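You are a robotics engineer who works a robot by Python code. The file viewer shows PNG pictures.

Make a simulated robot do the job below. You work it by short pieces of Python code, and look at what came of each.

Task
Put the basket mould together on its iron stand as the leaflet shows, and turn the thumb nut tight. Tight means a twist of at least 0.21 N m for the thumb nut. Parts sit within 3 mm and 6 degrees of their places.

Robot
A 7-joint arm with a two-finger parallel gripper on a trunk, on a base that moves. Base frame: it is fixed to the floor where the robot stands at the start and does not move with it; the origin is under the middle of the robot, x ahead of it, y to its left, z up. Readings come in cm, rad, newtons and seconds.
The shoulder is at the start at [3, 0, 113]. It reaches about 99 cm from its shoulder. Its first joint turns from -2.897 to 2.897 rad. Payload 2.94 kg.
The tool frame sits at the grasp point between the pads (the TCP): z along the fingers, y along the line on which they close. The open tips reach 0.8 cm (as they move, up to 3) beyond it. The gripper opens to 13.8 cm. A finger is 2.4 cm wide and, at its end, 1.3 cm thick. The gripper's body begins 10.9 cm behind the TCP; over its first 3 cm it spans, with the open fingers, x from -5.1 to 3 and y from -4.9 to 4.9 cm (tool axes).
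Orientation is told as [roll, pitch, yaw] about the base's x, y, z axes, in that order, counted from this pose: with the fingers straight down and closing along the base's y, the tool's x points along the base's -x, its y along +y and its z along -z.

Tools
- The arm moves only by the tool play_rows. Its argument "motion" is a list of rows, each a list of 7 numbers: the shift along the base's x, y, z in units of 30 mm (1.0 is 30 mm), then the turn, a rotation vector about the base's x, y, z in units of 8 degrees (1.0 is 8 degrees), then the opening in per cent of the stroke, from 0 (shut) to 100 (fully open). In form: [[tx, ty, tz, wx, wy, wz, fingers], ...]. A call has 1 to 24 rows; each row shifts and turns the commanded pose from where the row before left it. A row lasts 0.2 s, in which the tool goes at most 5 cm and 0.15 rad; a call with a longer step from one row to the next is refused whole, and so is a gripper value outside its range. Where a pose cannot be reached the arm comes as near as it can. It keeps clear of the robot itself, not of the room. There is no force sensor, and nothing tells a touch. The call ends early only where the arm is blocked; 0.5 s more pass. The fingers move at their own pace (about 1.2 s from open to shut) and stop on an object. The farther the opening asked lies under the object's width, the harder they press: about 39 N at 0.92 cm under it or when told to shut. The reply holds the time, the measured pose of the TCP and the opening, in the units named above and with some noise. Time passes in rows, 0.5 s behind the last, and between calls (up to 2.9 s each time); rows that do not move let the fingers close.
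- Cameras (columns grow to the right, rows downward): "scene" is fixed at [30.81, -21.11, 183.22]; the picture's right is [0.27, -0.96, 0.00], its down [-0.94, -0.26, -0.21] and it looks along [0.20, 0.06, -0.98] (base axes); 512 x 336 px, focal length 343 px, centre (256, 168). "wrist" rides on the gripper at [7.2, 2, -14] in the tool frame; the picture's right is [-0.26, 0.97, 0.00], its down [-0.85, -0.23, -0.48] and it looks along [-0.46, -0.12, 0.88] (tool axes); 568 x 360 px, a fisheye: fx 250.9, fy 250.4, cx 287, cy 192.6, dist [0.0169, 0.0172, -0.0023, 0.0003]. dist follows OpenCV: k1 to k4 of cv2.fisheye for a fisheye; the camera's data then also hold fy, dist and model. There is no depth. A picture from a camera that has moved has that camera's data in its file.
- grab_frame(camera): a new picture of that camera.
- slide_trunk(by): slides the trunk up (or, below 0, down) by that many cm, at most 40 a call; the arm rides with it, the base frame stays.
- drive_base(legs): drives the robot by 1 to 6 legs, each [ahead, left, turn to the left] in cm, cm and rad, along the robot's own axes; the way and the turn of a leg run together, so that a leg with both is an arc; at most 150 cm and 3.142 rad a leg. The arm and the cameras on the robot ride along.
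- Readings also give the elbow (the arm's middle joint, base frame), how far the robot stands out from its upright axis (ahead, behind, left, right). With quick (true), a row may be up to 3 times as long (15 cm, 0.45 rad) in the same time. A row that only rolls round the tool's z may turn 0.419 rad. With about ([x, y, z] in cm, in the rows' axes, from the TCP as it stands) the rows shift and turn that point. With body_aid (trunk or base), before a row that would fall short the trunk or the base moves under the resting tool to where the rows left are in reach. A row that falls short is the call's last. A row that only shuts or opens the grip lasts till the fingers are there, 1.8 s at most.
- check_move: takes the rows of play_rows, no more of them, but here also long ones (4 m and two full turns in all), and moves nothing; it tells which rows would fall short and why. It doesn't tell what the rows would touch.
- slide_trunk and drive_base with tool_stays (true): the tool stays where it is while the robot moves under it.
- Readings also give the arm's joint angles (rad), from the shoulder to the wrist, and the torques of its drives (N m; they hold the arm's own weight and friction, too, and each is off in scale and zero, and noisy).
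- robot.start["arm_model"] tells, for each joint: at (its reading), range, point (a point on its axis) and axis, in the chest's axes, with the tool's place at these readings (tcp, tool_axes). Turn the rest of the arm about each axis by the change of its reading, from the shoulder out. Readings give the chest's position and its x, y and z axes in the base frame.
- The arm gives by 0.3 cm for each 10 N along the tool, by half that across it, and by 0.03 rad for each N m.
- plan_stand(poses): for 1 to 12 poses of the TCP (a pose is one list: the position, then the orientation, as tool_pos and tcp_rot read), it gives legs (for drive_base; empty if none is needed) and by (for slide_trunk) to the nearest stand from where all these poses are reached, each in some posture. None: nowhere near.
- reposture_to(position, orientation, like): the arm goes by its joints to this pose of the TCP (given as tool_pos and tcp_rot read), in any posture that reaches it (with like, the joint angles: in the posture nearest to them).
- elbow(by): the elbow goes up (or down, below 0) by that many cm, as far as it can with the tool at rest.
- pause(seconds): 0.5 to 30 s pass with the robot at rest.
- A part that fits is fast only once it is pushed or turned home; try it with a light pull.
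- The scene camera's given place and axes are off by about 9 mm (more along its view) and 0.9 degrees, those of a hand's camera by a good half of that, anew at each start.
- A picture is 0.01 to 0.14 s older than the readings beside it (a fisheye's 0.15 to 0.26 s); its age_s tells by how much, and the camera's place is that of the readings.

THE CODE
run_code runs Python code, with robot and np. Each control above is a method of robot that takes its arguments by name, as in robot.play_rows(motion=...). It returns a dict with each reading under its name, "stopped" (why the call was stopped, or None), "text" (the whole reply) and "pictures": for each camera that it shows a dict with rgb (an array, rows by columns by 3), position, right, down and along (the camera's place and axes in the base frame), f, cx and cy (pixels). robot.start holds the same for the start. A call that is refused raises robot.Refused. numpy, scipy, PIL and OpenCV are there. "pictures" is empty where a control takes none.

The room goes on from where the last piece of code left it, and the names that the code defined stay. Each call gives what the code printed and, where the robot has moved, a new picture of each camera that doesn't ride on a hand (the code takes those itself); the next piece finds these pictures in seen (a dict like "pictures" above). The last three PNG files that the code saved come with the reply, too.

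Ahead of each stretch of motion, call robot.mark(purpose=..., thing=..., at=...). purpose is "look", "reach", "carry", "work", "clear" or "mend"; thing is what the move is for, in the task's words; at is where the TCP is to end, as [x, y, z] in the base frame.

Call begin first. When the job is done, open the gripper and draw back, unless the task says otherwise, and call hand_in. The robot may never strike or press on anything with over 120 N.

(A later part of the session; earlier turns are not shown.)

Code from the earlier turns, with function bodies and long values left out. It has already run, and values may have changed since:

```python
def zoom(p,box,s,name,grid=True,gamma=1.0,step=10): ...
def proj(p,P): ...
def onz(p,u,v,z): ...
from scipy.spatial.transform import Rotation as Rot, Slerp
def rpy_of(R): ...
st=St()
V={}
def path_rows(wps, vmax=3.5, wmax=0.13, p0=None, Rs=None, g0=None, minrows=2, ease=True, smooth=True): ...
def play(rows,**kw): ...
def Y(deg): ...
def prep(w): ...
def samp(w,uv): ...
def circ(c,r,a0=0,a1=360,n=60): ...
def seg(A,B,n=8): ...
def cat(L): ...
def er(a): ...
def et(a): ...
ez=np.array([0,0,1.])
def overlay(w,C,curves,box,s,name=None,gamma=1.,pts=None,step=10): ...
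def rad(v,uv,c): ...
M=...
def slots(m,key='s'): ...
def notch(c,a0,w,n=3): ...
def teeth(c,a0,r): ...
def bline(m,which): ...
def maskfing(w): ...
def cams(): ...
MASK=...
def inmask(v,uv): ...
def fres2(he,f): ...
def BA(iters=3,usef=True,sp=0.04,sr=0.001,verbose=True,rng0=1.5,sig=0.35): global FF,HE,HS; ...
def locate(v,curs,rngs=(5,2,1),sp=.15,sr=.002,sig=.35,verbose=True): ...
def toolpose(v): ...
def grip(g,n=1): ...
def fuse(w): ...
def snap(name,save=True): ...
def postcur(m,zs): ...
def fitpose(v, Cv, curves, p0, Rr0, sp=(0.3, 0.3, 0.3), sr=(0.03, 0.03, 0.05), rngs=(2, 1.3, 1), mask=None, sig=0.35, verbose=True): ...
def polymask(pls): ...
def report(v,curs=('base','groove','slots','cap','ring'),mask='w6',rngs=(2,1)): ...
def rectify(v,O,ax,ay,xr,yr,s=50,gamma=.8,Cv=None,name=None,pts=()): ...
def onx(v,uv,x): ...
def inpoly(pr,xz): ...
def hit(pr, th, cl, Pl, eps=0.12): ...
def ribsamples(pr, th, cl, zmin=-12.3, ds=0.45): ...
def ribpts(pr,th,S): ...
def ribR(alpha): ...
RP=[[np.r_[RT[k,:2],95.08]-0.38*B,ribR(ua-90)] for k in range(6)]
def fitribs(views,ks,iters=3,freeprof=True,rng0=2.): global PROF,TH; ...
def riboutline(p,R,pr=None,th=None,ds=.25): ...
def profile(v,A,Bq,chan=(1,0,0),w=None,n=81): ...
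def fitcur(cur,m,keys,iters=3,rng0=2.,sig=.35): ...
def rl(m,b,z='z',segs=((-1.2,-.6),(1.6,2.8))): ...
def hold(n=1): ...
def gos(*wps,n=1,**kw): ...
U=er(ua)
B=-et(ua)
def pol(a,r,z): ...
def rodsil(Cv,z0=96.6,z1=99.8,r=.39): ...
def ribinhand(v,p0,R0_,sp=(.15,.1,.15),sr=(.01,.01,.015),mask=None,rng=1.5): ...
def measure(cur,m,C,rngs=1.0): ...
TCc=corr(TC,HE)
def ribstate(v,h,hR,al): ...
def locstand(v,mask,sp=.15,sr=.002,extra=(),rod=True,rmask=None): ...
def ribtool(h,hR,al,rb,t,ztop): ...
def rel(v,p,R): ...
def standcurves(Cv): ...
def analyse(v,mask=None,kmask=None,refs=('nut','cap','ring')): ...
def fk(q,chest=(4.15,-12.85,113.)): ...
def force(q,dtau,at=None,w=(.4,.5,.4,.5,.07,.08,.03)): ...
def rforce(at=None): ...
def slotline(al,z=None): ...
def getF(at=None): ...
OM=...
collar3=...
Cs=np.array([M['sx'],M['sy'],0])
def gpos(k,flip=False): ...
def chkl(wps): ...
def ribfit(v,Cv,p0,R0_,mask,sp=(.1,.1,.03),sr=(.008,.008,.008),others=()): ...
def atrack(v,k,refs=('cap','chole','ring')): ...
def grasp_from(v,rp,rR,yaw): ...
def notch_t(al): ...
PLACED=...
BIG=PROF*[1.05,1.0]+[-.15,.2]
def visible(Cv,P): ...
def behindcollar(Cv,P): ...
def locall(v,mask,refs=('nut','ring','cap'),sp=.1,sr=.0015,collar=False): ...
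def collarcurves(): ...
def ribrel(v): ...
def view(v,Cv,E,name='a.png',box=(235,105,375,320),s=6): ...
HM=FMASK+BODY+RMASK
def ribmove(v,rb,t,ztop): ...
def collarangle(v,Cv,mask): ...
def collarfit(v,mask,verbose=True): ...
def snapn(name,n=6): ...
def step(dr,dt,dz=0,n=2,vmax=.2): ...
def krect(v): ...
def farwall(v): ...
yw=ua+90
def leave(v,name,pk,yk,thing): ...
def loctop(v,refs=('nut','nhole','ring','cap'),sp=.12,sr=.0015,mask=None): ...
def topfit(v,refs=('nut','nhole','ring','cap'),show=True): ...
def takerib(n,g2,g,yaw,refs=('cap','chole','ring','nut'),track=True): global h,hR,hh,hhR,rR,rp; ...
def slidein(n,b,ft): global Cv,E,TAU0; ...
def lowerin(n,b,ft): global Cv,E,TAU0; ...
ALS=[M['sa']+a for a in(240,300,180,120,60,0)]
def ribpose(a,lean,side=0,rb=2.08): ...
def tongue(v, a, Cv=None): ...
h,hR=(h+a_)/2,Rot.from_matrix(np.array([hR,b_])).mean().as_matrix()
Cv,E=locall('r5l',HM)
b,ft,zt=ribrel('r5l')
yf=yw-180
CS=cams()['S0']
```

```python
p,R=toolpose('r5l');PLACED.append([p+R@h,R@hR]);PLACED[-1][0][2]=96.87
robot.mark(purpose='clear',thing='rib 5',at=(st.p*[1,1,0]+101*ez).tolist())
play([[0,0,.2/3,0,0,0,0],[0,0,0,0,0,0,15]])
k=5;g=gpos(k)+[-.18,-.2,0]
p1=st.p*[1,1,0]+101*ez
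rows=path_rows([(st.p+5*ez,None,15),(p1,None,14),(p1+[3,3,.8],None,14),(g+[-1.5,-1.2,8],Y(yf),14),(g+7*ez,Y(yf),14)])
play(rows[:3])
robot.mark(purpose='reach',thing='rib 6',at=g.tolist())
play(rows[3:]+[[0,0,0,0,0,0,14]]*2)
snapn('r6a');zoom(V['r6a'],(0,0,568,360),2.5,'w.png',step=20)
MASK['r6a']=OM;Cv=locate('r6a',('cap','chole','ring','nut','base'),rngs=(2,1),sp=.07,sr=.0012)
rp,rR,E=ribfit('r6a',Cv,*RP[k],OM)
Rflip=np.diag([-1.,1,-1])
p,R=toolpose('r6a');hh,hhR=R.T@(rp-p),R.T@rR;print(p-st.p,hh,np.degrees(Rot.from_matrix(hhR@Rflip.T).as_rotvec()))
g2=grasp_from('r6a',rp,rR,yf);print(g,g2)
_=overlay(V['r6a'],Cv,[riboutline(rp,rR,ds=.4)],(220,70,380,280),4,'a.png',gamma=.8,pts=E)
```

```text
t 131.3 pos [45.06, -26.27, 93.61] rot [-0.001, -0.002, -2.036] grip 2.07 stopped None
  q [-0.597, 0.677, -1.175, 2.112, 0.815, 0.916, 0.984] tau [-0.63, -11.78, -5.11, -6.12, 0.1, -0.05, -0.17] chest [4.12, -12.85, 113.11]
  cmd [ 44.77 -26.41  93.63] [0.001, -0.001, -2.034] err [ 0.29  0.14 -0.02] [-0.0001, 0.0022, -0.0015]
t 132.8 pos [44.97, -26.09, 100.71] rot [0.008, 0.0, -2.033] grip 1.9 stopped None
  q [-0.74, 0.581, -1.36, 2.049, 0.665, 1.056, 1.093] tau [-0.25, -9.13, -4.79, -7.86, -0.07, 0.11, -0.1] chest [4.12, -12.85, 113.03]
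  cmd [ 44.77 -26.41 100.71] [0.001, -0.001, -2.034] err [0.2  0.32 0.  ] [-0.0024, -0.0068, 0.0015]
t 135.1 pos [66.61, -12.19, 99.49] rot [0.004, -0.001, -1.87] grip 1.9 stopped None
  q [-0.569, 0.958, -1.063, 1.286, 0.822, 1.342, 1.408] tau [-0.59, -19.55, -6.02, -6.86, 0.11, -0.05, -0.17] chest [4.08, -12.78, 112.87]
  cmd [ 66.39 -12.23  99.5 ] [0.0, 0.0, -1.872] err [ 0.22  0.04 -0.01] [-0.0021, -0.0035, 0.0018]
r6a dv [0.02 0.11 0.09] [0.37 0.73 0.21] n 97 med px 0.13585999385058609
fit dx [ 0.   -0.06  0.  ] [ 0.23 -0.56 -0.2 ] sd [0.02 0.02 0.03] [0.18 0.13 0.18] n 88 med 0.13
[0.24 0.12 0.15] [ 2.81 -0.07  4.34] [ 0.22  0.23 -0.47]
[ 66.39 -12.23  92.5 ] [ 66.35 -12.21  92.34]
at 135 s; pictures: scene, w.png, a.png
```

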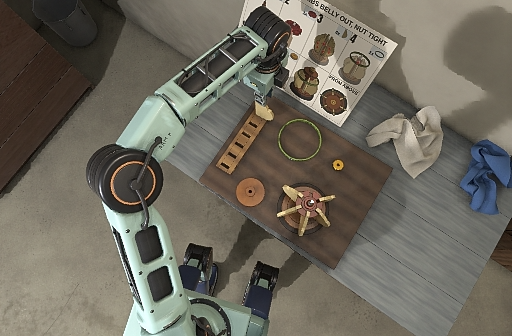

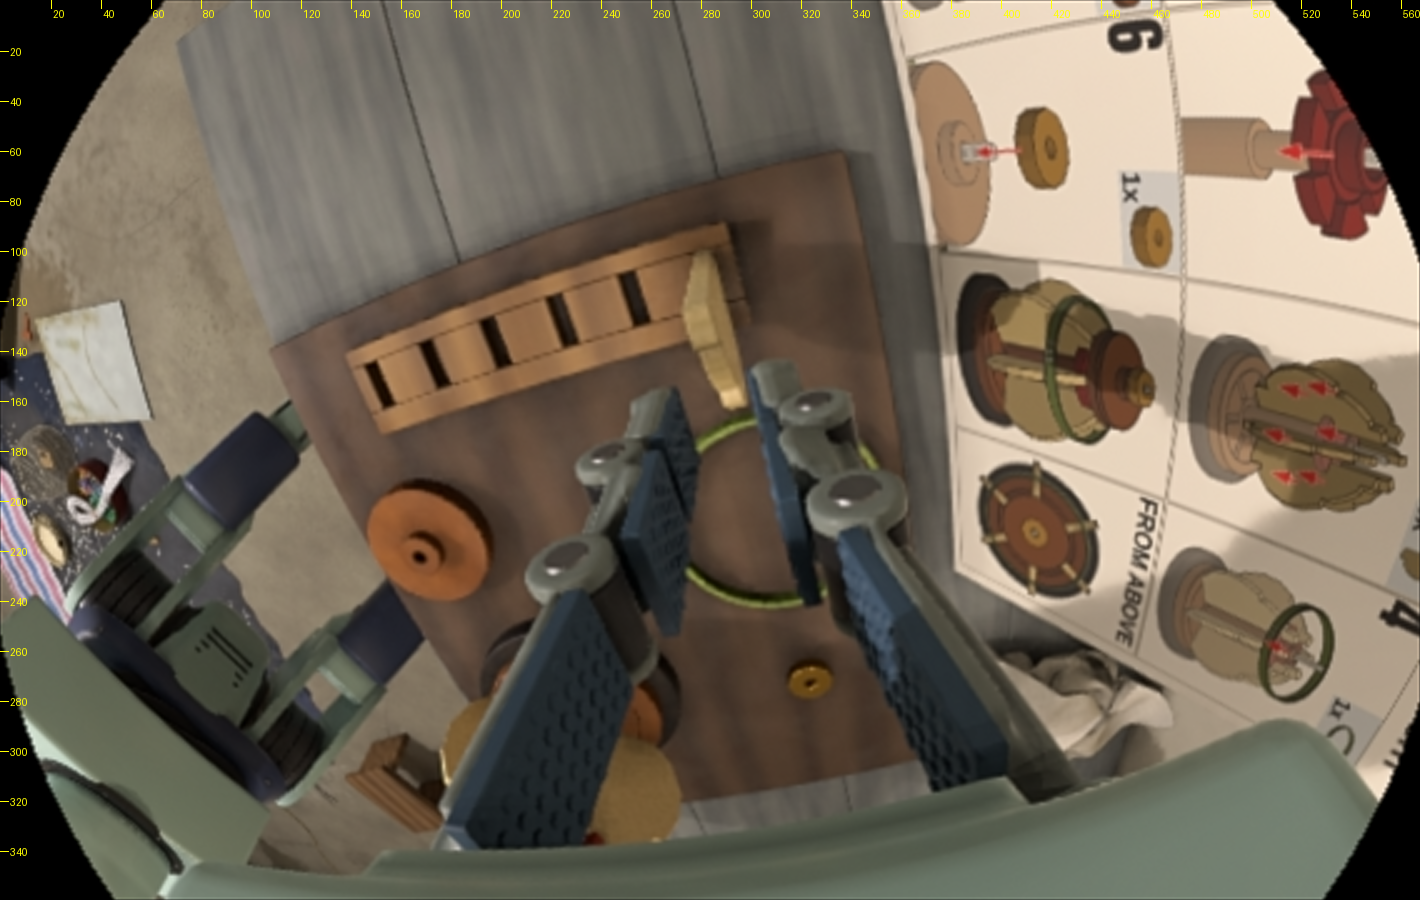

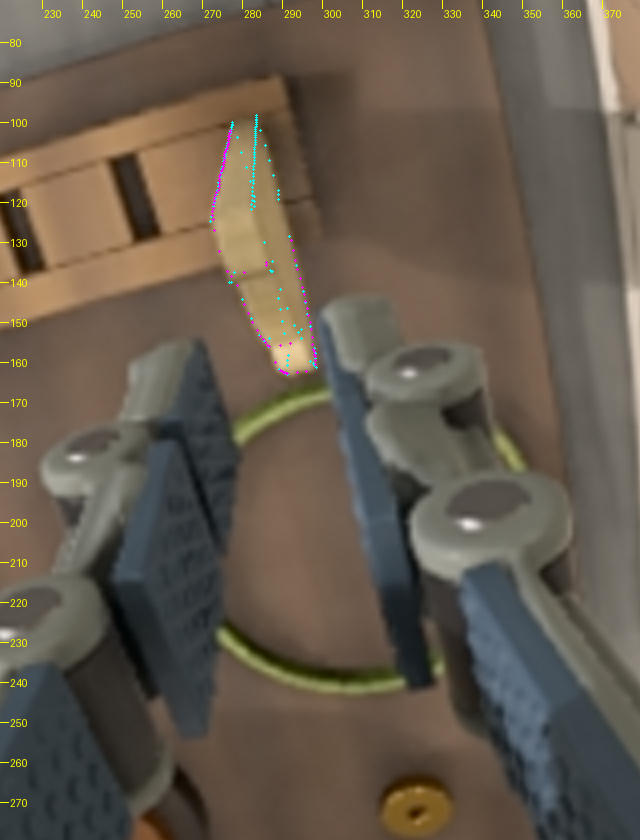

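```python
g3=g2*.7+g*.3
gos((g3,Y(yf),14),n=2,vmax=3)
snapn('r6b');MASK['r6b']=OM;Cv=locate('r6b',('cap','chole','ring','nut'),rngs=(2,1),sp=.07,sr=.0012)
rp,rR,E=ribfit('r6b',Cv,*RP[k],OM)
p,R=toolpose('r6b');hh,hhR=R.T@(rp-p),R.T@rR;print(p-st.p,hh,np.degrees(Rot.from_matrix(hhR@Rflip.T).as_rotvec()))
if abs(hh[1])<.12:
    grip(0);play(hold(1))
    snapn('r6c')
    fm6=polymask(HM[:3])
    h,hR,E=ribinhand('r6c',hh*[1,0,1],Rflip,sp=(.05,.05,.06),sr=(.012,.005,.012),mask=fm6)
    print('in hand',h,np.degrees(Rot.from_matrix(hR@Rflip.T).as_rotvec()))
    overlay(V['r6c'],TCc,[riboutline(h,hR,ds=.4)],(245,80,335,250),7,'a.png',gamma=.75,pts=E)
```

```text
t 136.6 pos [66.29, -12.23, 92.18] rot [0.002, 0.001, -1.87] grip 1.9 stopped None
  q [-0.557, 1.03, -0.988, 1.361, 0.873, 1.204, 1.368] tau [-0.23, -19.19, -6.11, -6.45, 0.05, -0.04, -0.15] chest [4.09, -12.77, 112.87]
  cmd [ 66.36 -12.21  92.39] [0.0, 0.0, -1.872] err [-0.07 -0.02 -0.21] [0.0004, -0.0022, 0.0018]
r6b dv [0.04 0.11 0.07] [ 0.42 -0.27 -0.15] n 97 med px 0.17075653715601516
fit dx [0.08 0.05 0.01] [-0.44  0.03  0.53] sd [0.02 0.02 0.03] [0.13 0.14 0.2 ] n 64 med 0.16
[ 0.08  0.1  -0.13] [ 2.99  0.17 -3.04] [ 0.51 -0.75 -1.16]
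at 137 s; pictures: scene
```

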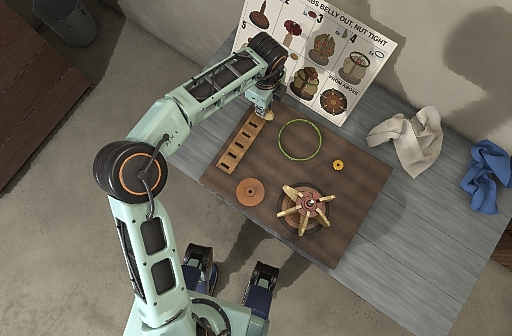

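```python
print(hh+hhR@[3,0,-4.5])
overlay(V['r6b'],Cv,[riboutline(rp,rR,ds=.4)],(245,70,335,250),6,'a.png',gamma=.75,pts=E);
```

```text
[-0.06  0.19  1.42]
at 137 s; pictures: a.png
```

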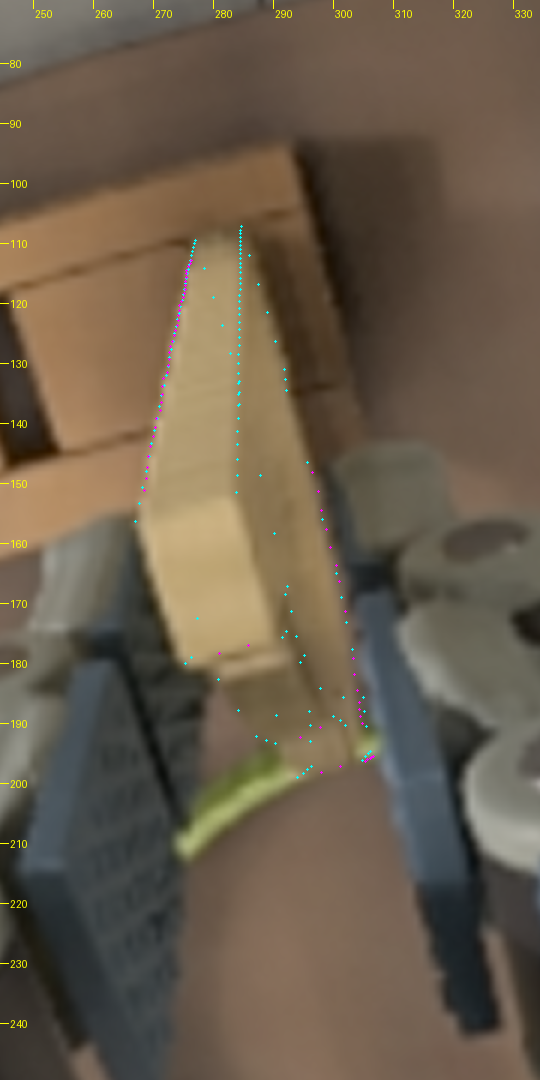

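```python
play([[*(0.1*U/3),0,0,0,14]]);grip(0);play(hold(1))
snapn('r6c')
fm6=polymask([[(257,158),(272,150),(280,185),(284,208),(283,254),(240,254),(238,180)],[(291,148),(309,143),(332,160),(336,190),(351,205),(352,225),(316,246),(307,246),(296,200)]])
h,hR,E=ribinhand('r6c',hh*[1,0,1],Rflip,sp=(.07,.05,.07),sr=(.012,.007,.012),mask=fm6)
print('in hand',h,np.degrees(Rot.from_matrix(hR@Rflip.T).as_rotvec()))
overlay(V['r6c'],TCc,[riboutline(h,hR,ds=.4)],(250,95,320,215),9,'a.png',gamma=.75,pts=E);
```

```text
t 137.1 pos [66.54, -12.07, 92.31] rot [0.002, 0.001, -1.87] grip 1.9 stopped None
  q [-0.553, 1.033, -0.986, 1.351, 0.871, 1.21, 1.374] tau [0.18, -19.2, -6.36, -6.76, -0.07, 0.09, -0.1] chest [4.09, -12.77, 112.87]
  cmd [ 66.46 -12.24  92.39] [0.0, 0.0, -1.872] err [ 0.08  0.17 -0.08] [0.0004, -0.0022, 0.0018]
t 137.9 pos [66.53, -12.08, 92.3] rot [0.002, 0.001, -1.87] grip 0.81 stopped None
  q [-0.553, 1.033, -0.986, 1.351, 0.871, 1.21, 1.374] tau [-0.11, -19.7, -6.42, -6.71, 0.02, 0.03, -0.13] chest [4.09, -12.77, 112.87]
  cmd [ 66.46 -12.24  92.39] [0.0, 0.0, -1.872] err [ 0.07  0.16 -0.09] [0.0004, -0.0022, 0.0018]
t 138.2 pos [66.53, -12.08, 92.3] rot [0.002, 0.001, -1.87] grip 0.81 stopped None
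  q [-0.553, 1.033, -0.986, 1.351, 0.871, 1.21, 1.374] tau [-0.17, -19.83, -6.28, -6.72, 0.02, 0.02, -0.13] chest [4.09, -12.77, 112.87]
  cmd [ 66.46 -12.24  92.39] [0.0, 0.0, -1.872] err [ 0.07  0.16 -0.09] [0.0004, -0.0022, 0.0018]
fit dx [-0.12  0.02 -0.03] [ 0.25 -0.15  0.2 ] sd [0.03 0.02 0.06] [0.16 0.24 0.32] n 49 med 0.14
in hand [ 2.87  0.02 -3.07] [ 0.25 -0.15  0.2 ]
at 138 s; pictures: scene, a.png
```

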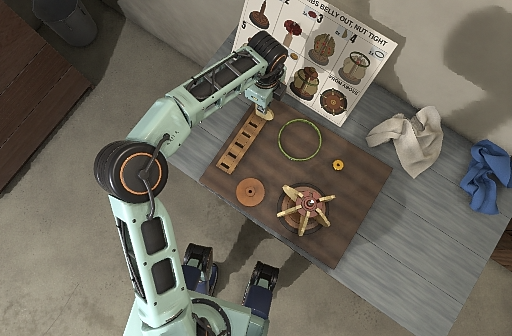

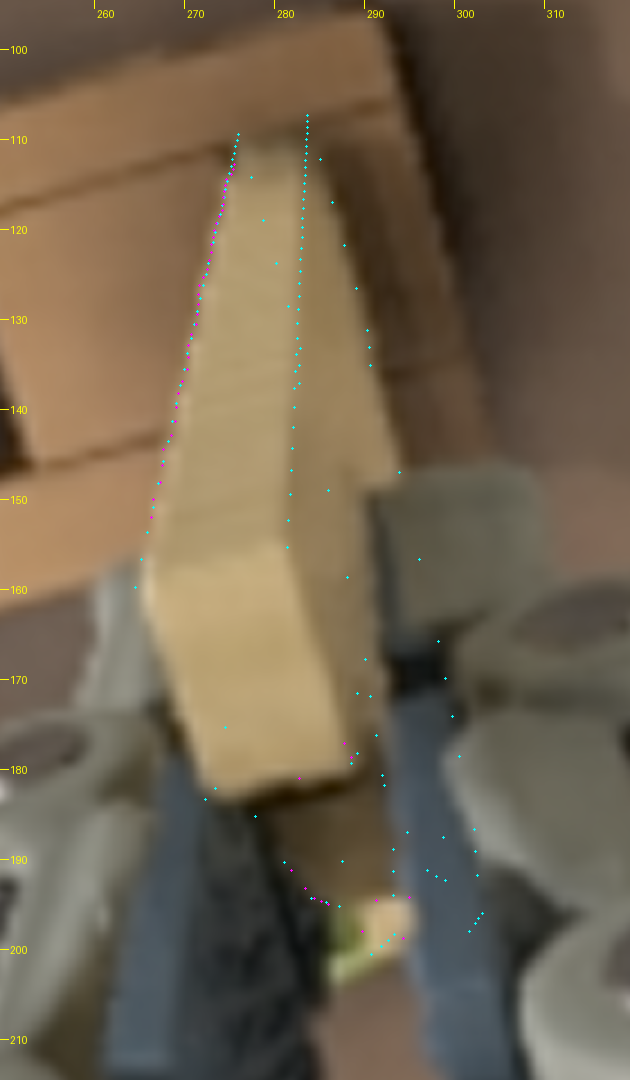

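```python
al=M['sa']
pt,Rt=ribtool(h,hR,al,3.8,notch_t(al),M['sz']+14+.6)
pt=pt-np.array([.1,.1,0]);print(pt,rpy_of(Rt))
p0=st.p.copy()
wp=[(p0+3*B-2*U+4.9*ez,Y(-90),0),(pol(al+12,14,97.2),Y(-25),0),(pt+2.2*er(al)+.2*ez,Rt,0)]
robot.mark(purpose='carry',thing='rib 6',at=pt.tolist())
rows=path_rows([(p0+2.7*ez,None,0)],vmax=1.6,ease=False)
rows+=path_rows(wp,p0=p0+2.7*ez,vmax=3.5,wmax=.135)
rows+=path_rows([(pt,Rt,0)],p0=wp[-1][0],Rs=Rt,vmax=.7,ease=False)
print(len(rows),max(np.linalg.norm(r[3:6]) for r in rows)*np.radians(8))
play(rows+hold(2))
TAU0=np.array(st.last['joint torques'])
HM6=HM[:3]+[[(273,103),(287,103),(297,148),(298,202),(270,202),(262,156)]]
snapn('r6d');Cv,E=loctop('r6d',mask=HM6);b,ft,zt=ribrel('r6d');_=view('r6d',Cv,E,box=(205,30,365,220),s=6)
```

```text
[ 49.42 -30.05  95.85] [0.   0.   0.07]
22 0.13621135153535832
t 143.1 pos [49.49, -30.08, 95.86] rot [0.003, 0.002, 0.065] grip 0.81 stopped None
  q [-0.199, 0.531, -0.742, 1.897, 0.457, 0.897, -0.833] tau [-0.32, -13.47, -3.07, -7.97, -0.1, 0.14, -0.08] chest [4.19, -12.9, 112.9]
  cmd [ 49.42 -30.05  95.85] [0.004, 0.003, 0.069] err [ 0.07 -0.03  0.01] [-0.0014, -0.0007, -0.0042]
r6d dv [0.02 0.02 0.08] [ 0.6  -0.1   0.42] [(20, 0.08), (0, 0), (0, 0), (0, 0), (25, 0.09), (40, 0.09)]
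 back@notch [ 3.81 -0.09] notch t -0.09  foot back [ 3.82 -0.09  0.72] front t -0.10 rot [ 0.01 -0.05 -0.24] ztop 99.05
at 143 s; pictures: scene, a.png
```

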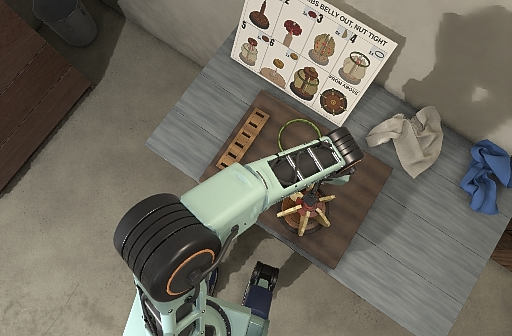

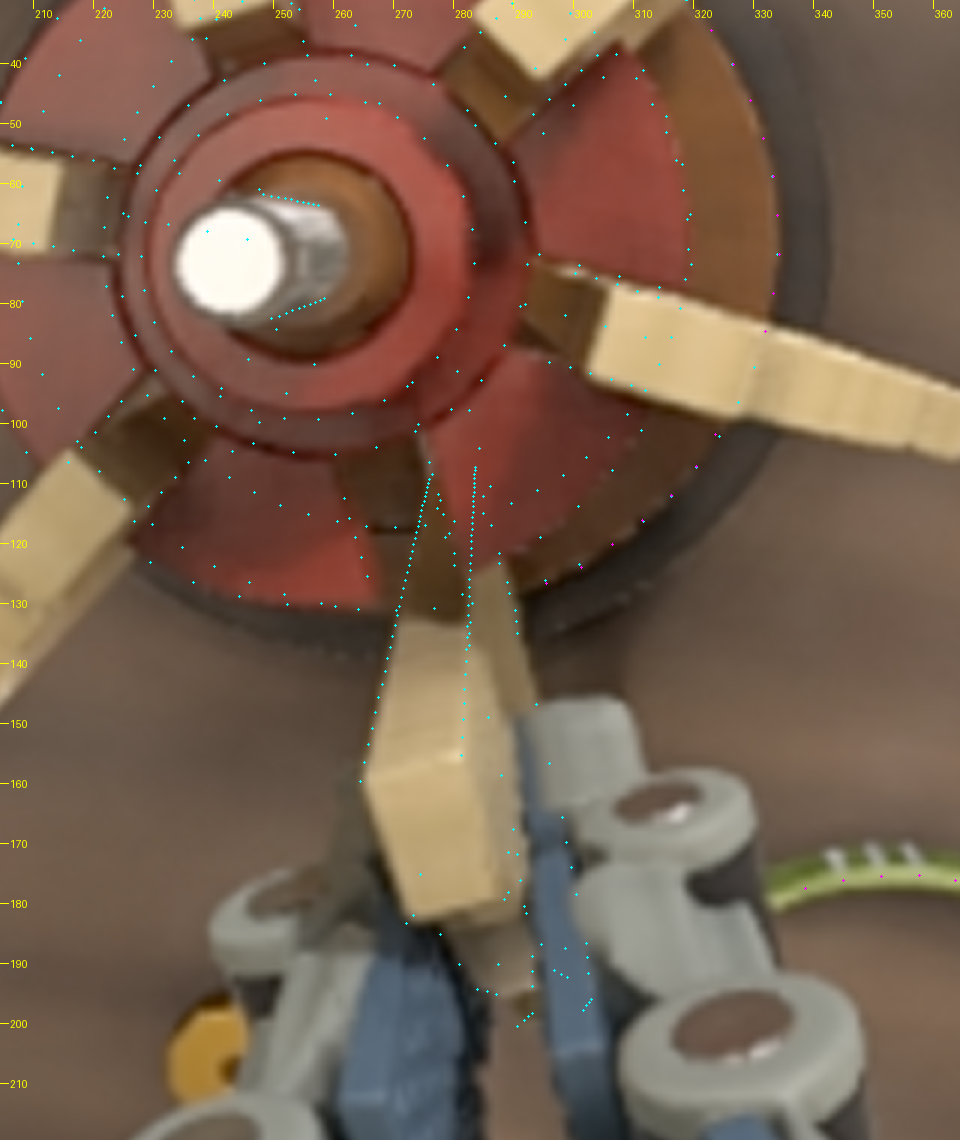

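```python
def kfit6(v,show=False):
    Cv=cams()[v]
    k0=np.array([M['kx'],M['ky'],M['kz']]);kR0=Rot.from_euler('z',M['ka'],degrees=True).as_matrix()
    cur=[];tp=proj(Cv,np.r_[Cs[:2],M['tz']]);p,R=toolpose(v)
    for (P,T),kw in collar3:
        W=P@kR0.T+k0;vis=visible(Cv,W)&(np.linalg.norm(proj(Cv,W)-tp,axis=1)>12)
        p2,R2=p+R@h,R@hR;vis&=~hit(BIG,1.0,R2.T@(Cv['position']-p2),(W-p2)@R2)
        cur.append(((P[vis],T[vis]),kw))
    kp,kR,E2=fitpose(v,Cv,cur,k0,kR0,sp=(.1,.1,.05),sr=(.003,.003,.05),rngs=(2.2,1.4,1))
    ka=np.degrees(Rot.from_matrix(kR).as_rotvec()[2]);print('collar',kp-Cs,ka-M['sa'])
    M['kx'],M['ky'],M['ka']=float(kp[0]),float(kp[1]),float(ka)
    if show: overlay(V[v],Cv,[x[0][0]@kR.T+kp for x in cur]+[riboutline(p+R@h,R@hR,ds=.4)],(205,30,335,190),7,'a.png',gamma=.7,pts=E2)
    return ribrel(v)
b,ft,zt=kfit6('r6d',True)
a_,b_,_=ribinhand('r6d',h,hR,sp=(.05,.05,.04),sr=(.012,.005,.012),mask=polymask([[(255,80),(300,80),(300,134),(255,134)]]+HM[:3]))
```

```text
fit dx [-0.02  0.01 -0.01] [-0.27 -0.06  0.86] sd [0.   0.   0.02] [0.15 0.16 0.14] n 111 med 0.3
collar [ 0.03 -0.03 94.99] 0.1765042339267926
 back@notch [ 3.81 -0.09] notch t -0.03  foot back [ 3.82 -0.09  0.72] front t -0.10 rot [ 0.01 -0.05 -0.24] ztop 99.05
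fit dx [0.   0.02 0.  ] [ 0.05 -0.19  0.04] sd [0.02 0.02 0.04] [0.28 0.22 0.42] n 21 med 0.09
at 143 s; pictures: a.png
```

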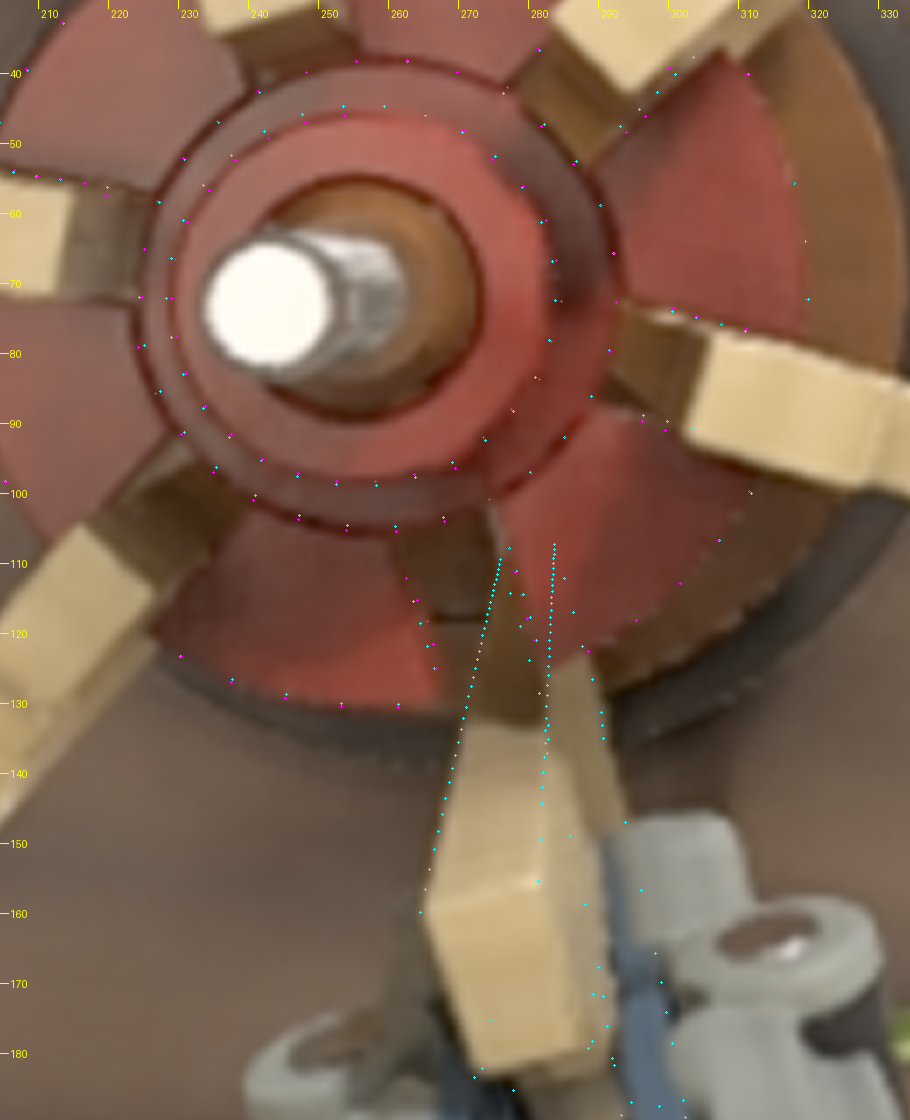

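```python
h=h+[0,.015,0]
step(-.42,.04,-.1,n=2,vmax=.25)
snapn('r6e');Cv,E=loctop('r6e',mask=HM6);b,ft,zt=kfit6('r6e',True);F=getF()
d=notch_t(al)-b[1]
if abs(d)<.04 and F[0]>-2:
    step(-(b[0]-2.98),d*.7,0,n=2,vmax=.2);F=getF()
    snapn('r6f');Cv,E=loctop('r6f',mask=HM6);b,ft,zt=kfit6('r6f',True)
```

```text
t 144.0 pos [49.03, -29.99, 95.84] rot [0.003, 0.002, 0.065] grip 0.81 stopped None
  q [-0.199, 0.524, -0.742, 1.911, 0.457, 0.887, -0.836] tau [-0.22, -13.41, -3.05, -8.01, -0.03, 0.13, -0.1] chest [4.19, -12.9, 112.9]
  cmd [ 49.   -30.04  95.75] [0.004, 0.003, 0.069] err [0.03 0.05 0.09] [-0.0014, -0.0007, -0.0042]
r6e dv [-0.01 -0.01 -0.03] [ 0.04 -0.15  1.15] [(20, 0.13), (0, 0), (0, 0), (0, 0), (26, 0.1), (40, 0.1)]
fit dx [-0.01 -0.   -0.01] [-0.31 -0.03 -0.08] sd [0.   0.   0.02] [0.15 0.15 0.15] n 114 med 0.26
collar [ 0.02 -0.04 94.99] 0.10035787016638809
 back@notch [ 3.41 -0.01] notch t -0.03  foot back [ 3.42 -0.01  0.59] front t -0.02 rot [ 0.02 -0.04 -0.25] ztop 98.92
  force r,t,z [ 0.23  0.12 -0.15]
t 145.1 pos [48.7, -30.04, 95.89] rot [0.003, 0.002, 0.065] grip 0.81 stopped None
  q [-0.201, 0.515, -0.745, 1.923, 0.452, 0.883, -0.84] tau [-0.17, -14.0, -2.9, -7.53, 0.0, 0.01, -0.16] chest [4.19, -12.9, 112.9]
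  cmd [ 48.57 -30.08  95.75] [0.004, 0.003, 0.069] err [0.13 0.04 0.14] [-0.0014, -0.0007, -0.0042]
  force r,t,z [ 0.57 -0.05 -0.18]
r6f dv [ 0.08 -0.05  0.09] [ 0.86 -0.46  0.45] [(19, 0.12), (0, 0), (0, 0), (0, 0), (25, 0.09), (40, 0.09)]
fit dx [-0.  0. -0.] [-0.36 -0.   -0.59] sd [0.   0.   0.02] [0.15 0.15 0.15] n 99 med 0.24
collar [ 0.01 -0.04 95.  ] -0.4898006348522208
 back@notch [ 3.05 -0.06] notch t -0.06  foot back [ 3.06 -0.05  0.69] front t -0.07 rot [ 0.03 -0.02 -0.25] ztop 99.02
at 145 s; pictures: scene, a.png
```

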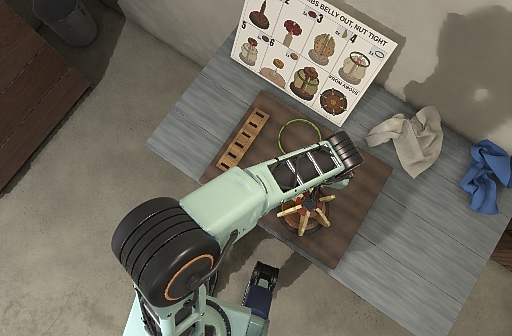

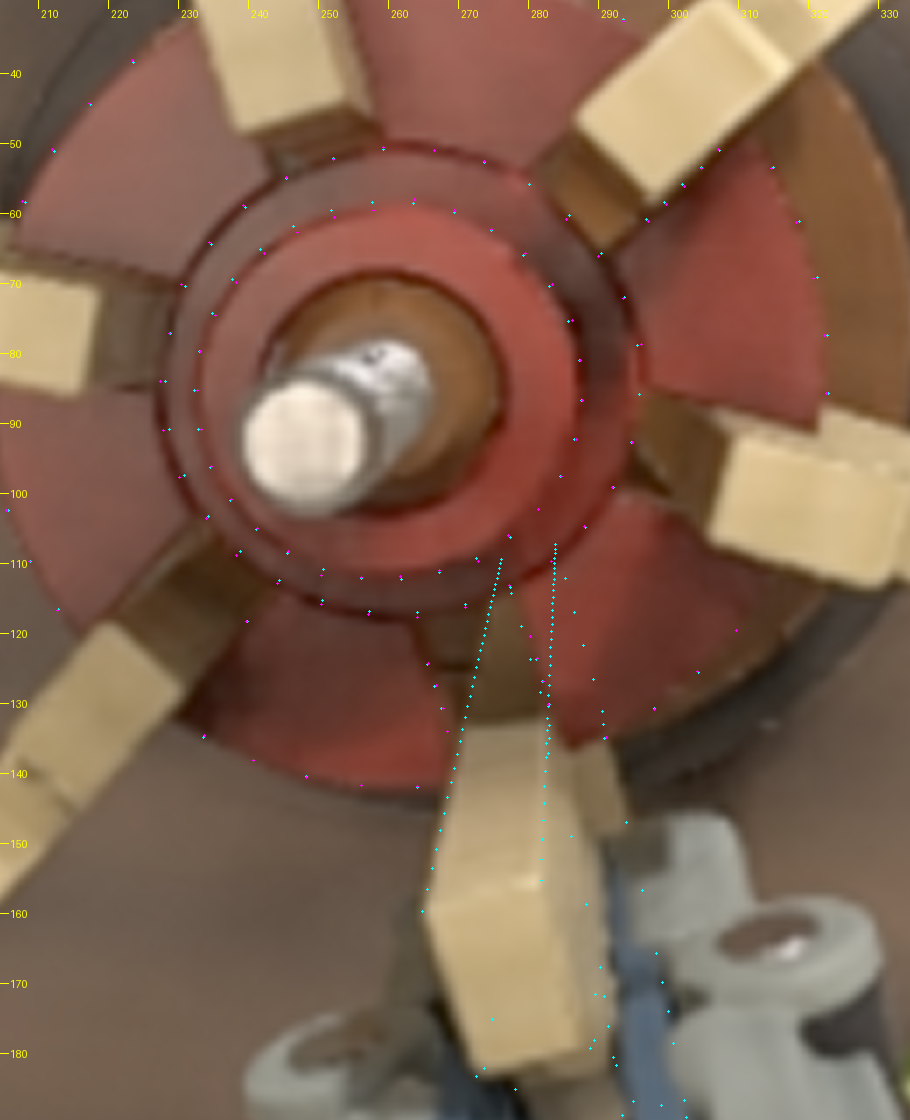

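```python
step(-.94,.04,-.4,n=2,vmax=.25);F=getF()
snapn('r6g');Cv,E=loctop('r6g',mask=HM6);b,ft,zt=kfit6('r6g',True)
```

```text
t 146.6 pos [47.81, -29.96, 95.51] rot [0.006, 0.004, 0.066] grip 0.81 stopped None
  q [-0.201, 0.501, -0.745, 1.957, 0.45, 0.86, -0.848] tau [0.04, -12.85, -2.89, -7.89, -0.03, 0.14, -0.1] chest [4.19, -12.9, 112.9]
  cmd [ 47.63 -30.11  95.35] [0.004, 0.003, 0.069] err [0.18 0.15 0.16] [0.0015, 0.0015, -0.0032]
  force r,t,z [ 0.2   0.09 -1.34]
r6g dv [-0.02  0.02 -0.02] [0.1  0.21 2.13] [(18, 0.14), (0, 0), (0, 0), (0, 0), (30, 0.12), (40, 0.12)]
fit dx [ 0.03  0.04 -0.02] [-0.18 -0.01  1.77] sd [0.   0.   0.02] [0.15 0.15 0.16] n 89 med 0.23
collar [ 0.04  0.01 94.98] 1.2790069503436747
 back@notch [2.12 0.11] notch t 0.08  foot back [2.11 0.12 0.23] front t 0.11 rot [ 0.05  0.05 -0.17] ztop 98.56
at 147 s; pictures: scene, a.png
```

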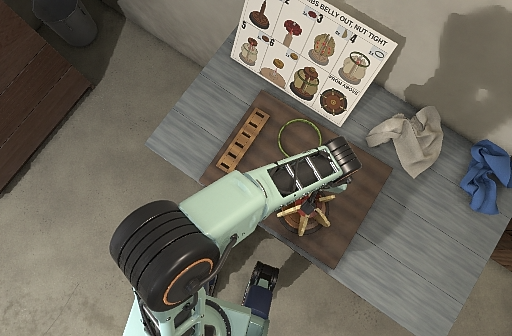

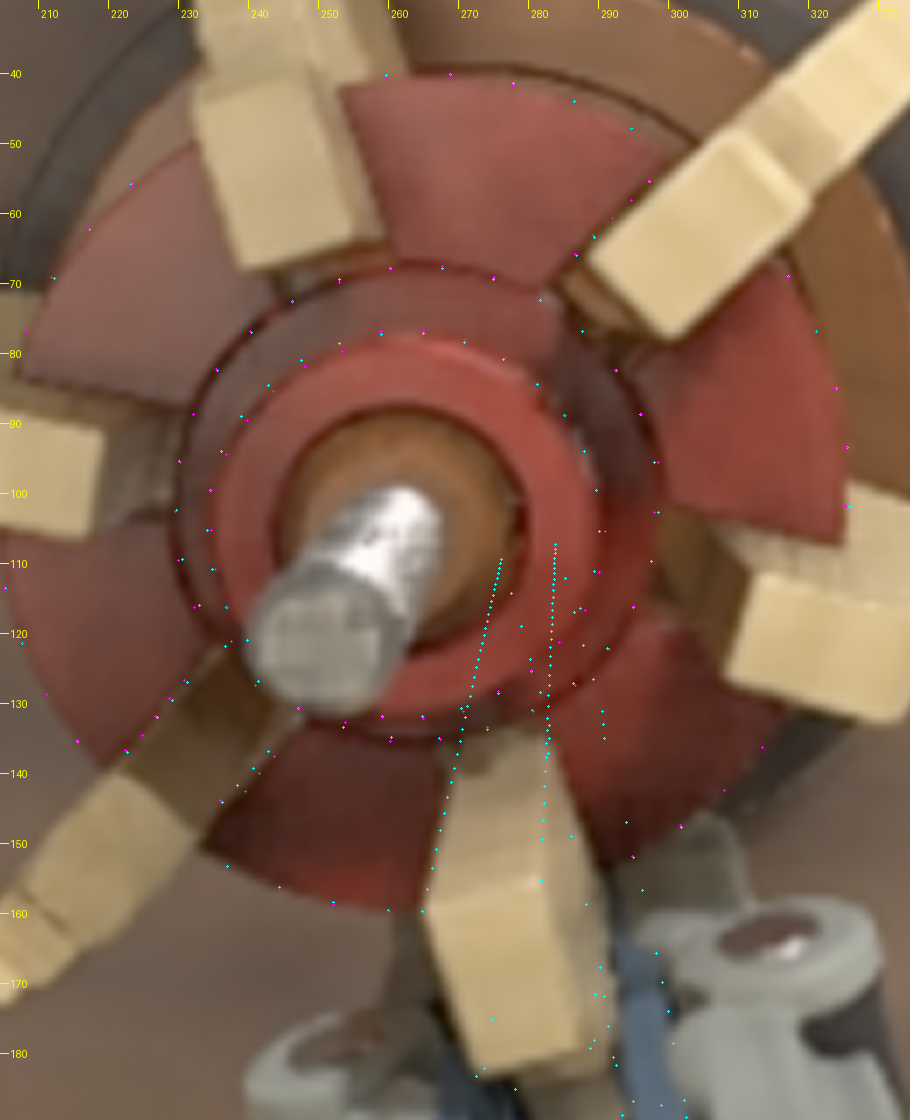

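```python
step(0,-.11,0,n=2,vmax=.3)
snapn('r6h');Cv,E=loctop('r6h',mask=HM6);b,ft,zt=kfit6('r6h')
if abs(ft[1]-.01)<.05 and 2.0<ft[0]<2.2:
    TAU0=np.array(st.last['joint torques'])
    step(0,0,-(ft[2]-M['sz']+.3),n=1,vmax=.3);F=getF()
    if F[2]>-3:
        step(0,0,-.5,n=2,vmax=.3);F=getF()
    snapn('r6k');Cv,E=loctop('r6k',mask=HM6);b,ft,zt=kfit6('r6k',True)
```

```text
t 147.3 pos [47.87, -29.93, 95.47] rot [0.007, 0.004, 0.064] grip 0.81 stopped None
  q [-0.201, 0.499, -0.745, 1.96, 0.449, 0.859, -0.85] tau [-0.28, -12.96, -2.83, -7.87, -0.02, 0.13, -0.09] chest [4.19, -12.9, 112.9]
  cmd [ 47.64 -30.22  95.35] [0.004, 0.003, 0.069] err [0.23 0.29 0.12] [0.0025, 0.0016, -0.0052]
r6h dv [-0.04 -0.06  0.  ] [-0.39  0.06  2.46] [(18, 0.16), (0, 0), (0, 0), (0, 0), (30, 0.13), (40, 0.12)]
fit dx [-0.    0.01 -0.04] [-0.23  0.05  0.53] sd [0.   0.   0.02] [0.16 0.15 0.15] n 90 med 0.24
collar [ 0.04  0.01 94.96] 1.8122920987536775
 back@notch [2.01 0.04] notch t 0.11  foot back [2.   0.05 0.23] front t 0.04 rot [ 0.06  0.03 -0.2 ] ztop 98.56
t 148.2 pos [47.78, -29.95, 94.82] rot [0.007, 0.002, 0.066] grip 0.81 stopped None
  q [-0.194, 0.508, -0.738, 1.963, 0.457, 0.845, -0.855] tau [0.31, -12.7, -2.53, -7.76, 0.11, 0.2, -0.17] chest [4.18, -12.9, 112.9]
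  cmd [ 47.64 -30.22  94.82] [0.004, 0.003, 0.069] err [ 0.14  0.27 -0.  ] [0.0026, -0.0004, -0.0032]
  force r,t,z [ 0.19  0.4  -0.72]
t 149.1 pos [47.82, -29.95, 94.49] rot [0.007, 0.004, 0.066] grip 0.81 stopped None
  q [-0.183, 0.52, -0.728, 1.965, 0.468, 0.836, -0.864] tau [-0.23, -13.94, -2.98, -7.21, 0.03, 0.04, -0.17] chest [4.18, -12.9, 112.9]
  cmd [ 47.64 -30.22  94.32] [0.004, 0.003, 0.069] err [0.18 0.27 0.17] [0.0025, 0.0016, -0.0032]
  force r,t,z [ 0.25 -0.08  0.77]
r6k dv [ 0.   -0.07 -0.07] [-0.16  0.53  0.83] [(17, 0.13), (0, 0), (0, 0), (0, 0), (30, 0.14), (40, 0.09)]
fit dx [-0.03 -0.04 -0.06] [-0.27  0.03 -1.96] sd [0.   0.   0.01] [0.15 0.15 0.11] n 99 med 0.23
collar [ 0.01 -0.03 94.94] -0.14459952927145459
 back@notch [ 2.02 -0.04] notch t -0.04  foot back [ 2.02 -0.02 -0.86] front t -0.03 rot [ 0.08  0.02 -0.19] ztop 97.47
at 149 s; pictures: scene, a.png
```

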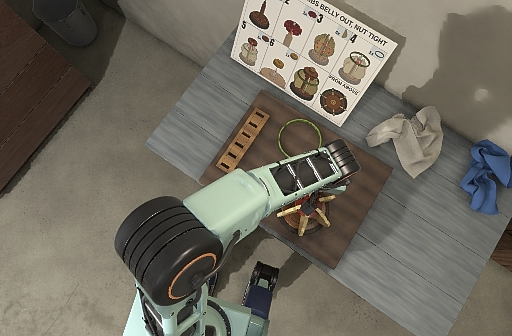

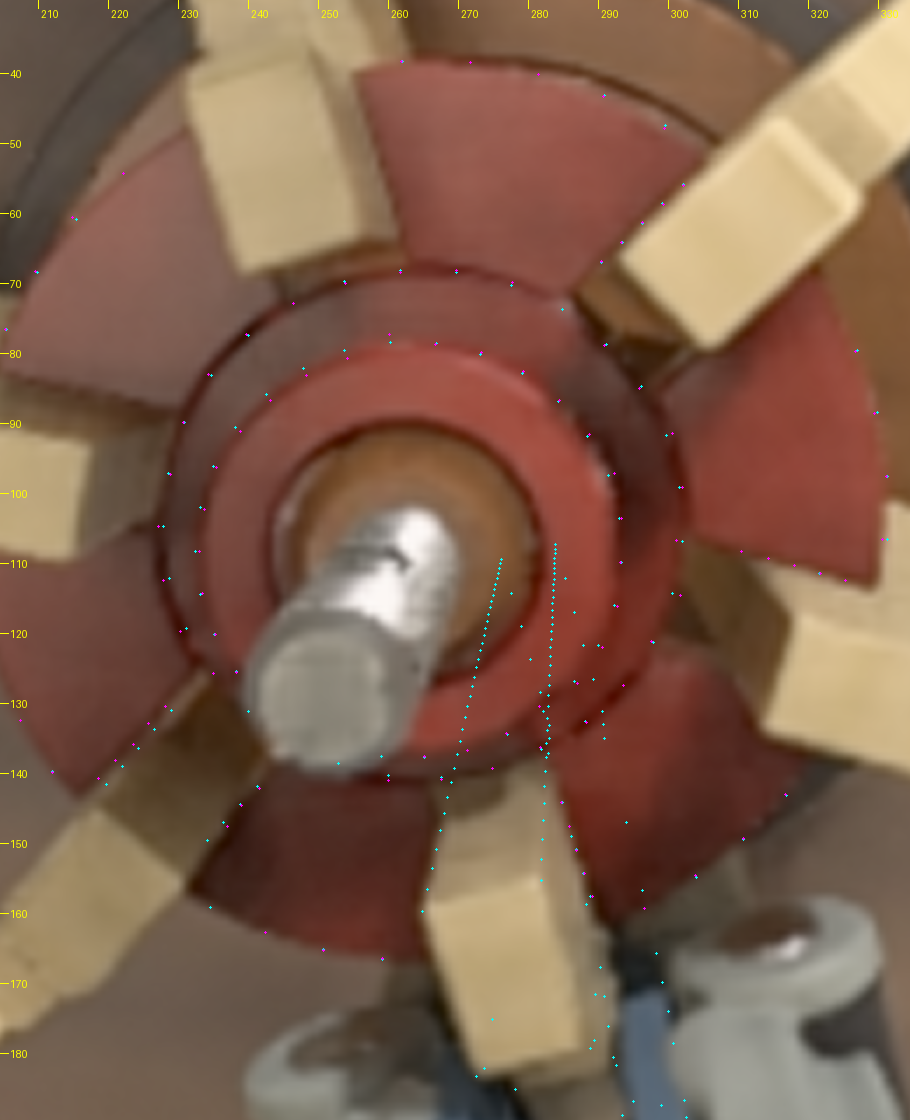

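```python
robot.mark(purpose='work',thing='rib 6',at=(st.p-.95*ez).tolist())
step(0,0,-.95,n=2,vmax=.4);F=getF()
snapn('r6l');Cv,E=loctop('r6l',mask=HM6);b,ft,zt=kfit6('r6l')
for v in('r6d','r6f','r6g','r6l'): print(v,[tuple(map(float,tongue(v,a))) for a in ALS])
rectify('r6l',np.r_[Cs[:2],96.87],np.array([1.,0,0]),np.array([0,1.,0]),(-7,7),(-7,7),65,gamma=.8,name='a.png');
```

```text
t 150.2 pos [47.94, -30.13, 93.82] rot [0.008, 0.008, 0.065] grip 0.81 stopped None
  q [-0.173, 0.536, -0.717, 1.96, 0.475, 0.831, -0.869] tau [-0.19, -10.71, -1.69, -5.43, 0.35, -0.6, -0.17] chest [4.09, -12.85, 113.04]
  cmd [ 47.64 -30.22  93.37] [0.004, 0.003, 0.069] err [0.3  0.09 0.45] [0.0032, 0.0057, -0.0042]
  force r,t,z [ 2.78 -0.85 -9.86]
r6l dv [ 0.01 -0.03  0.06] [ 0.14 -0.17  1.14] [(15, 0.07), (0, 0), (0, 0), (0, 0), (28, 0.09), (40, 0.07)]
fit dx [ 0.03 -0.   -0.02] [-0.24  0.01 -0.29] sd [0.   0.   0.01] [0.15 0.15 0.12] n 91 med 0.21
collar [ 0.04 -0.03 94.98] -0.42969359316890055
 back@notch [ 2.08 -0.09] notch t -0.06  foot back [ 2.02 -0.06 -1.36] front t -0.07 rot [ 0.19  0.32 -0.25] ztop 96.97
r6d [(2.08, 0.05, 0.78), (2.54, 0.02, 0.78), (2.05, 0.0, 0.78), (2.31, -0.01, 0.79), (2.49, -0.03, 0.86), (3.28, 0.18, 1.33)]
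r6f [(2.1, 0.04, 0.77), (2.53, 0.0, 0.78), (2.07, -0.06, 0.93), (2.3, 0.01, 0.8), (2.46, 0.03, 0.93), (2.53, 0.19, 1.32)]
r6g [(2.08, 0.09, 0.77), (2.55, 0.05, 0.84), (2.03, -0.06, 0.95), (2.28, -0.01, 0.8), (2.48, 0.14, 1.08), (1.81, 0.14, 1.07)]
r6l [(2.06, 0.05, 0.77), (2.54, -0.01, 0.82), (2.03, -0.01, 0.78), (2.3, -0.02, 0.81), (2.5, 0.06, 1.05), (2.1, -0.13, 0.78)]
at 150 s; pictures: scene, a.png
```

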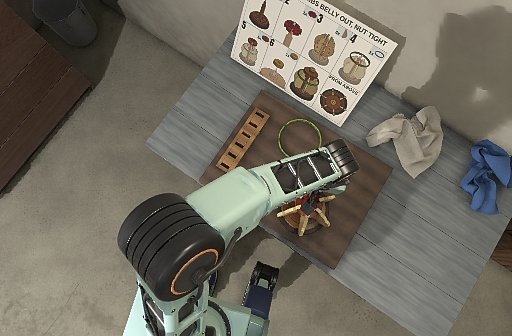

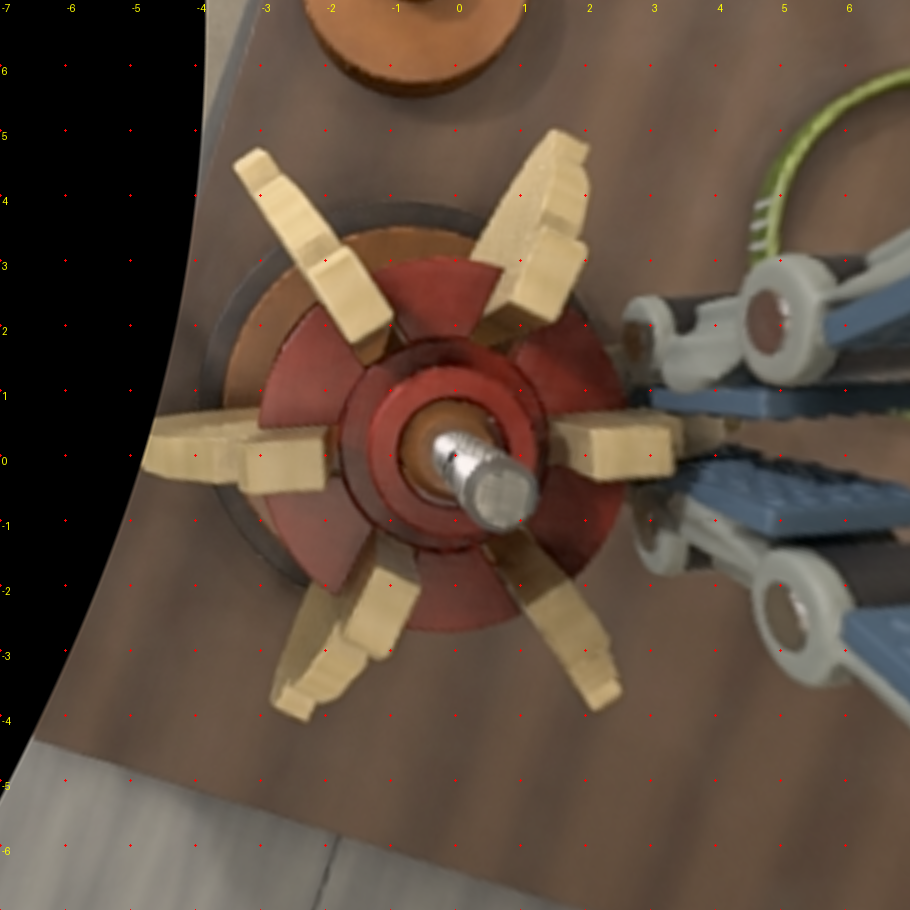

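```python
PLACED.append(list(ribpose(ALS[5],0)))
for i,(r0,a) in enumerate(zip((2.07,2.54,2.05,2.30,2.5,2.08),ALS)): PLACED[i]=list(ribpose(a,np.degrees((r0-2.07)/14.1)))
robot.mark(purpose='clear',thing='rib 6',at=(st.p*[1,1,0]+101*ez).tolist())
play([[0,0,.25/3,0,0,0,0],[0,0,0,0,0,0,15]])
YR=Y(M['sa']);G0=np.array([M['gx'],M['gy'],0])
p1=st.p*[1,1,0]+101*ez
ph=G0+[-.15,-.15,86]
rows=path_rows([(st.p+5*ez,None,15),(p1,None,15),(p1+[5,2,.5],YR,45),(ph+[-2,-.8,7],YR,100),(ph,YR,100)])
play(rows[:3])
robot.mark(purpose='reach',thing='ring',at=(G0+82.5*ez).tolist())
play(rows[3:]+[[0,0,0,0,0,0,100]]*2)
snapn('g1');zoom(V['g1'],(0,0,568,360),2.5,'w.png',step=20);
```

```text
t 150.9 pos [47.94, -30.23, 93.67] rot [0.01, 0.009, 0.065] grip 2.08 stopped None
  q [-0.169, 0.538, -0.716, 1.958, 0.476, 0.833, -0.873] tau [-0.64, -14.0, -2.95, -7.08, 0.01, -0.01, -0.16] chest [4.12, -12.84, 113.01]
  cmd [ 47.64 -30.22  93.62] [0.004, 0.003, 0.069] err [ 0.3  -0.01  0.05] [0.0052, 0.0068, -0.0043]
t 152.0 pos [47.87, -30.2, 101.34] rot [0.007, 0.003, 0.067] grip 2.08 stopped None
  q [-0.258, 0.408, -0.815, 1.894, 0.356, 0.997, -0.777] tau [0.2, -11.96, -2.29, -8.63, 0.08, 0.17, -0.18] chest [4.14, -12.84, 112.97]
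  cmd [ 47.73 -30.18 101.01] [0.004, 0.003, 0.069] err [ 0.14 -0.02  0.33] [0.0026, 0.0007, -0.0022]
t 154.0 pos [62.75, -24.24, 86.06] rot [0.004, -0.002, 0.066] grip 13.77 stopped None
  q [-0.168, 0.918, -0.581, 1.494, 0.593, 0.909, -0.667] tau [-0.3, -20.01, -3.67, -7.06, 0.1, -0.02, -0.17] chest [4.12, -12.84, 113.06]
  cmd [ 62.65 -24.44  86.  ] [0.0, 0.0, 0.066] err [0.1  0.2  0.06] [0.0041, -0.0017, 0.0002]
at 154 s; pictures: scene, w.png
```

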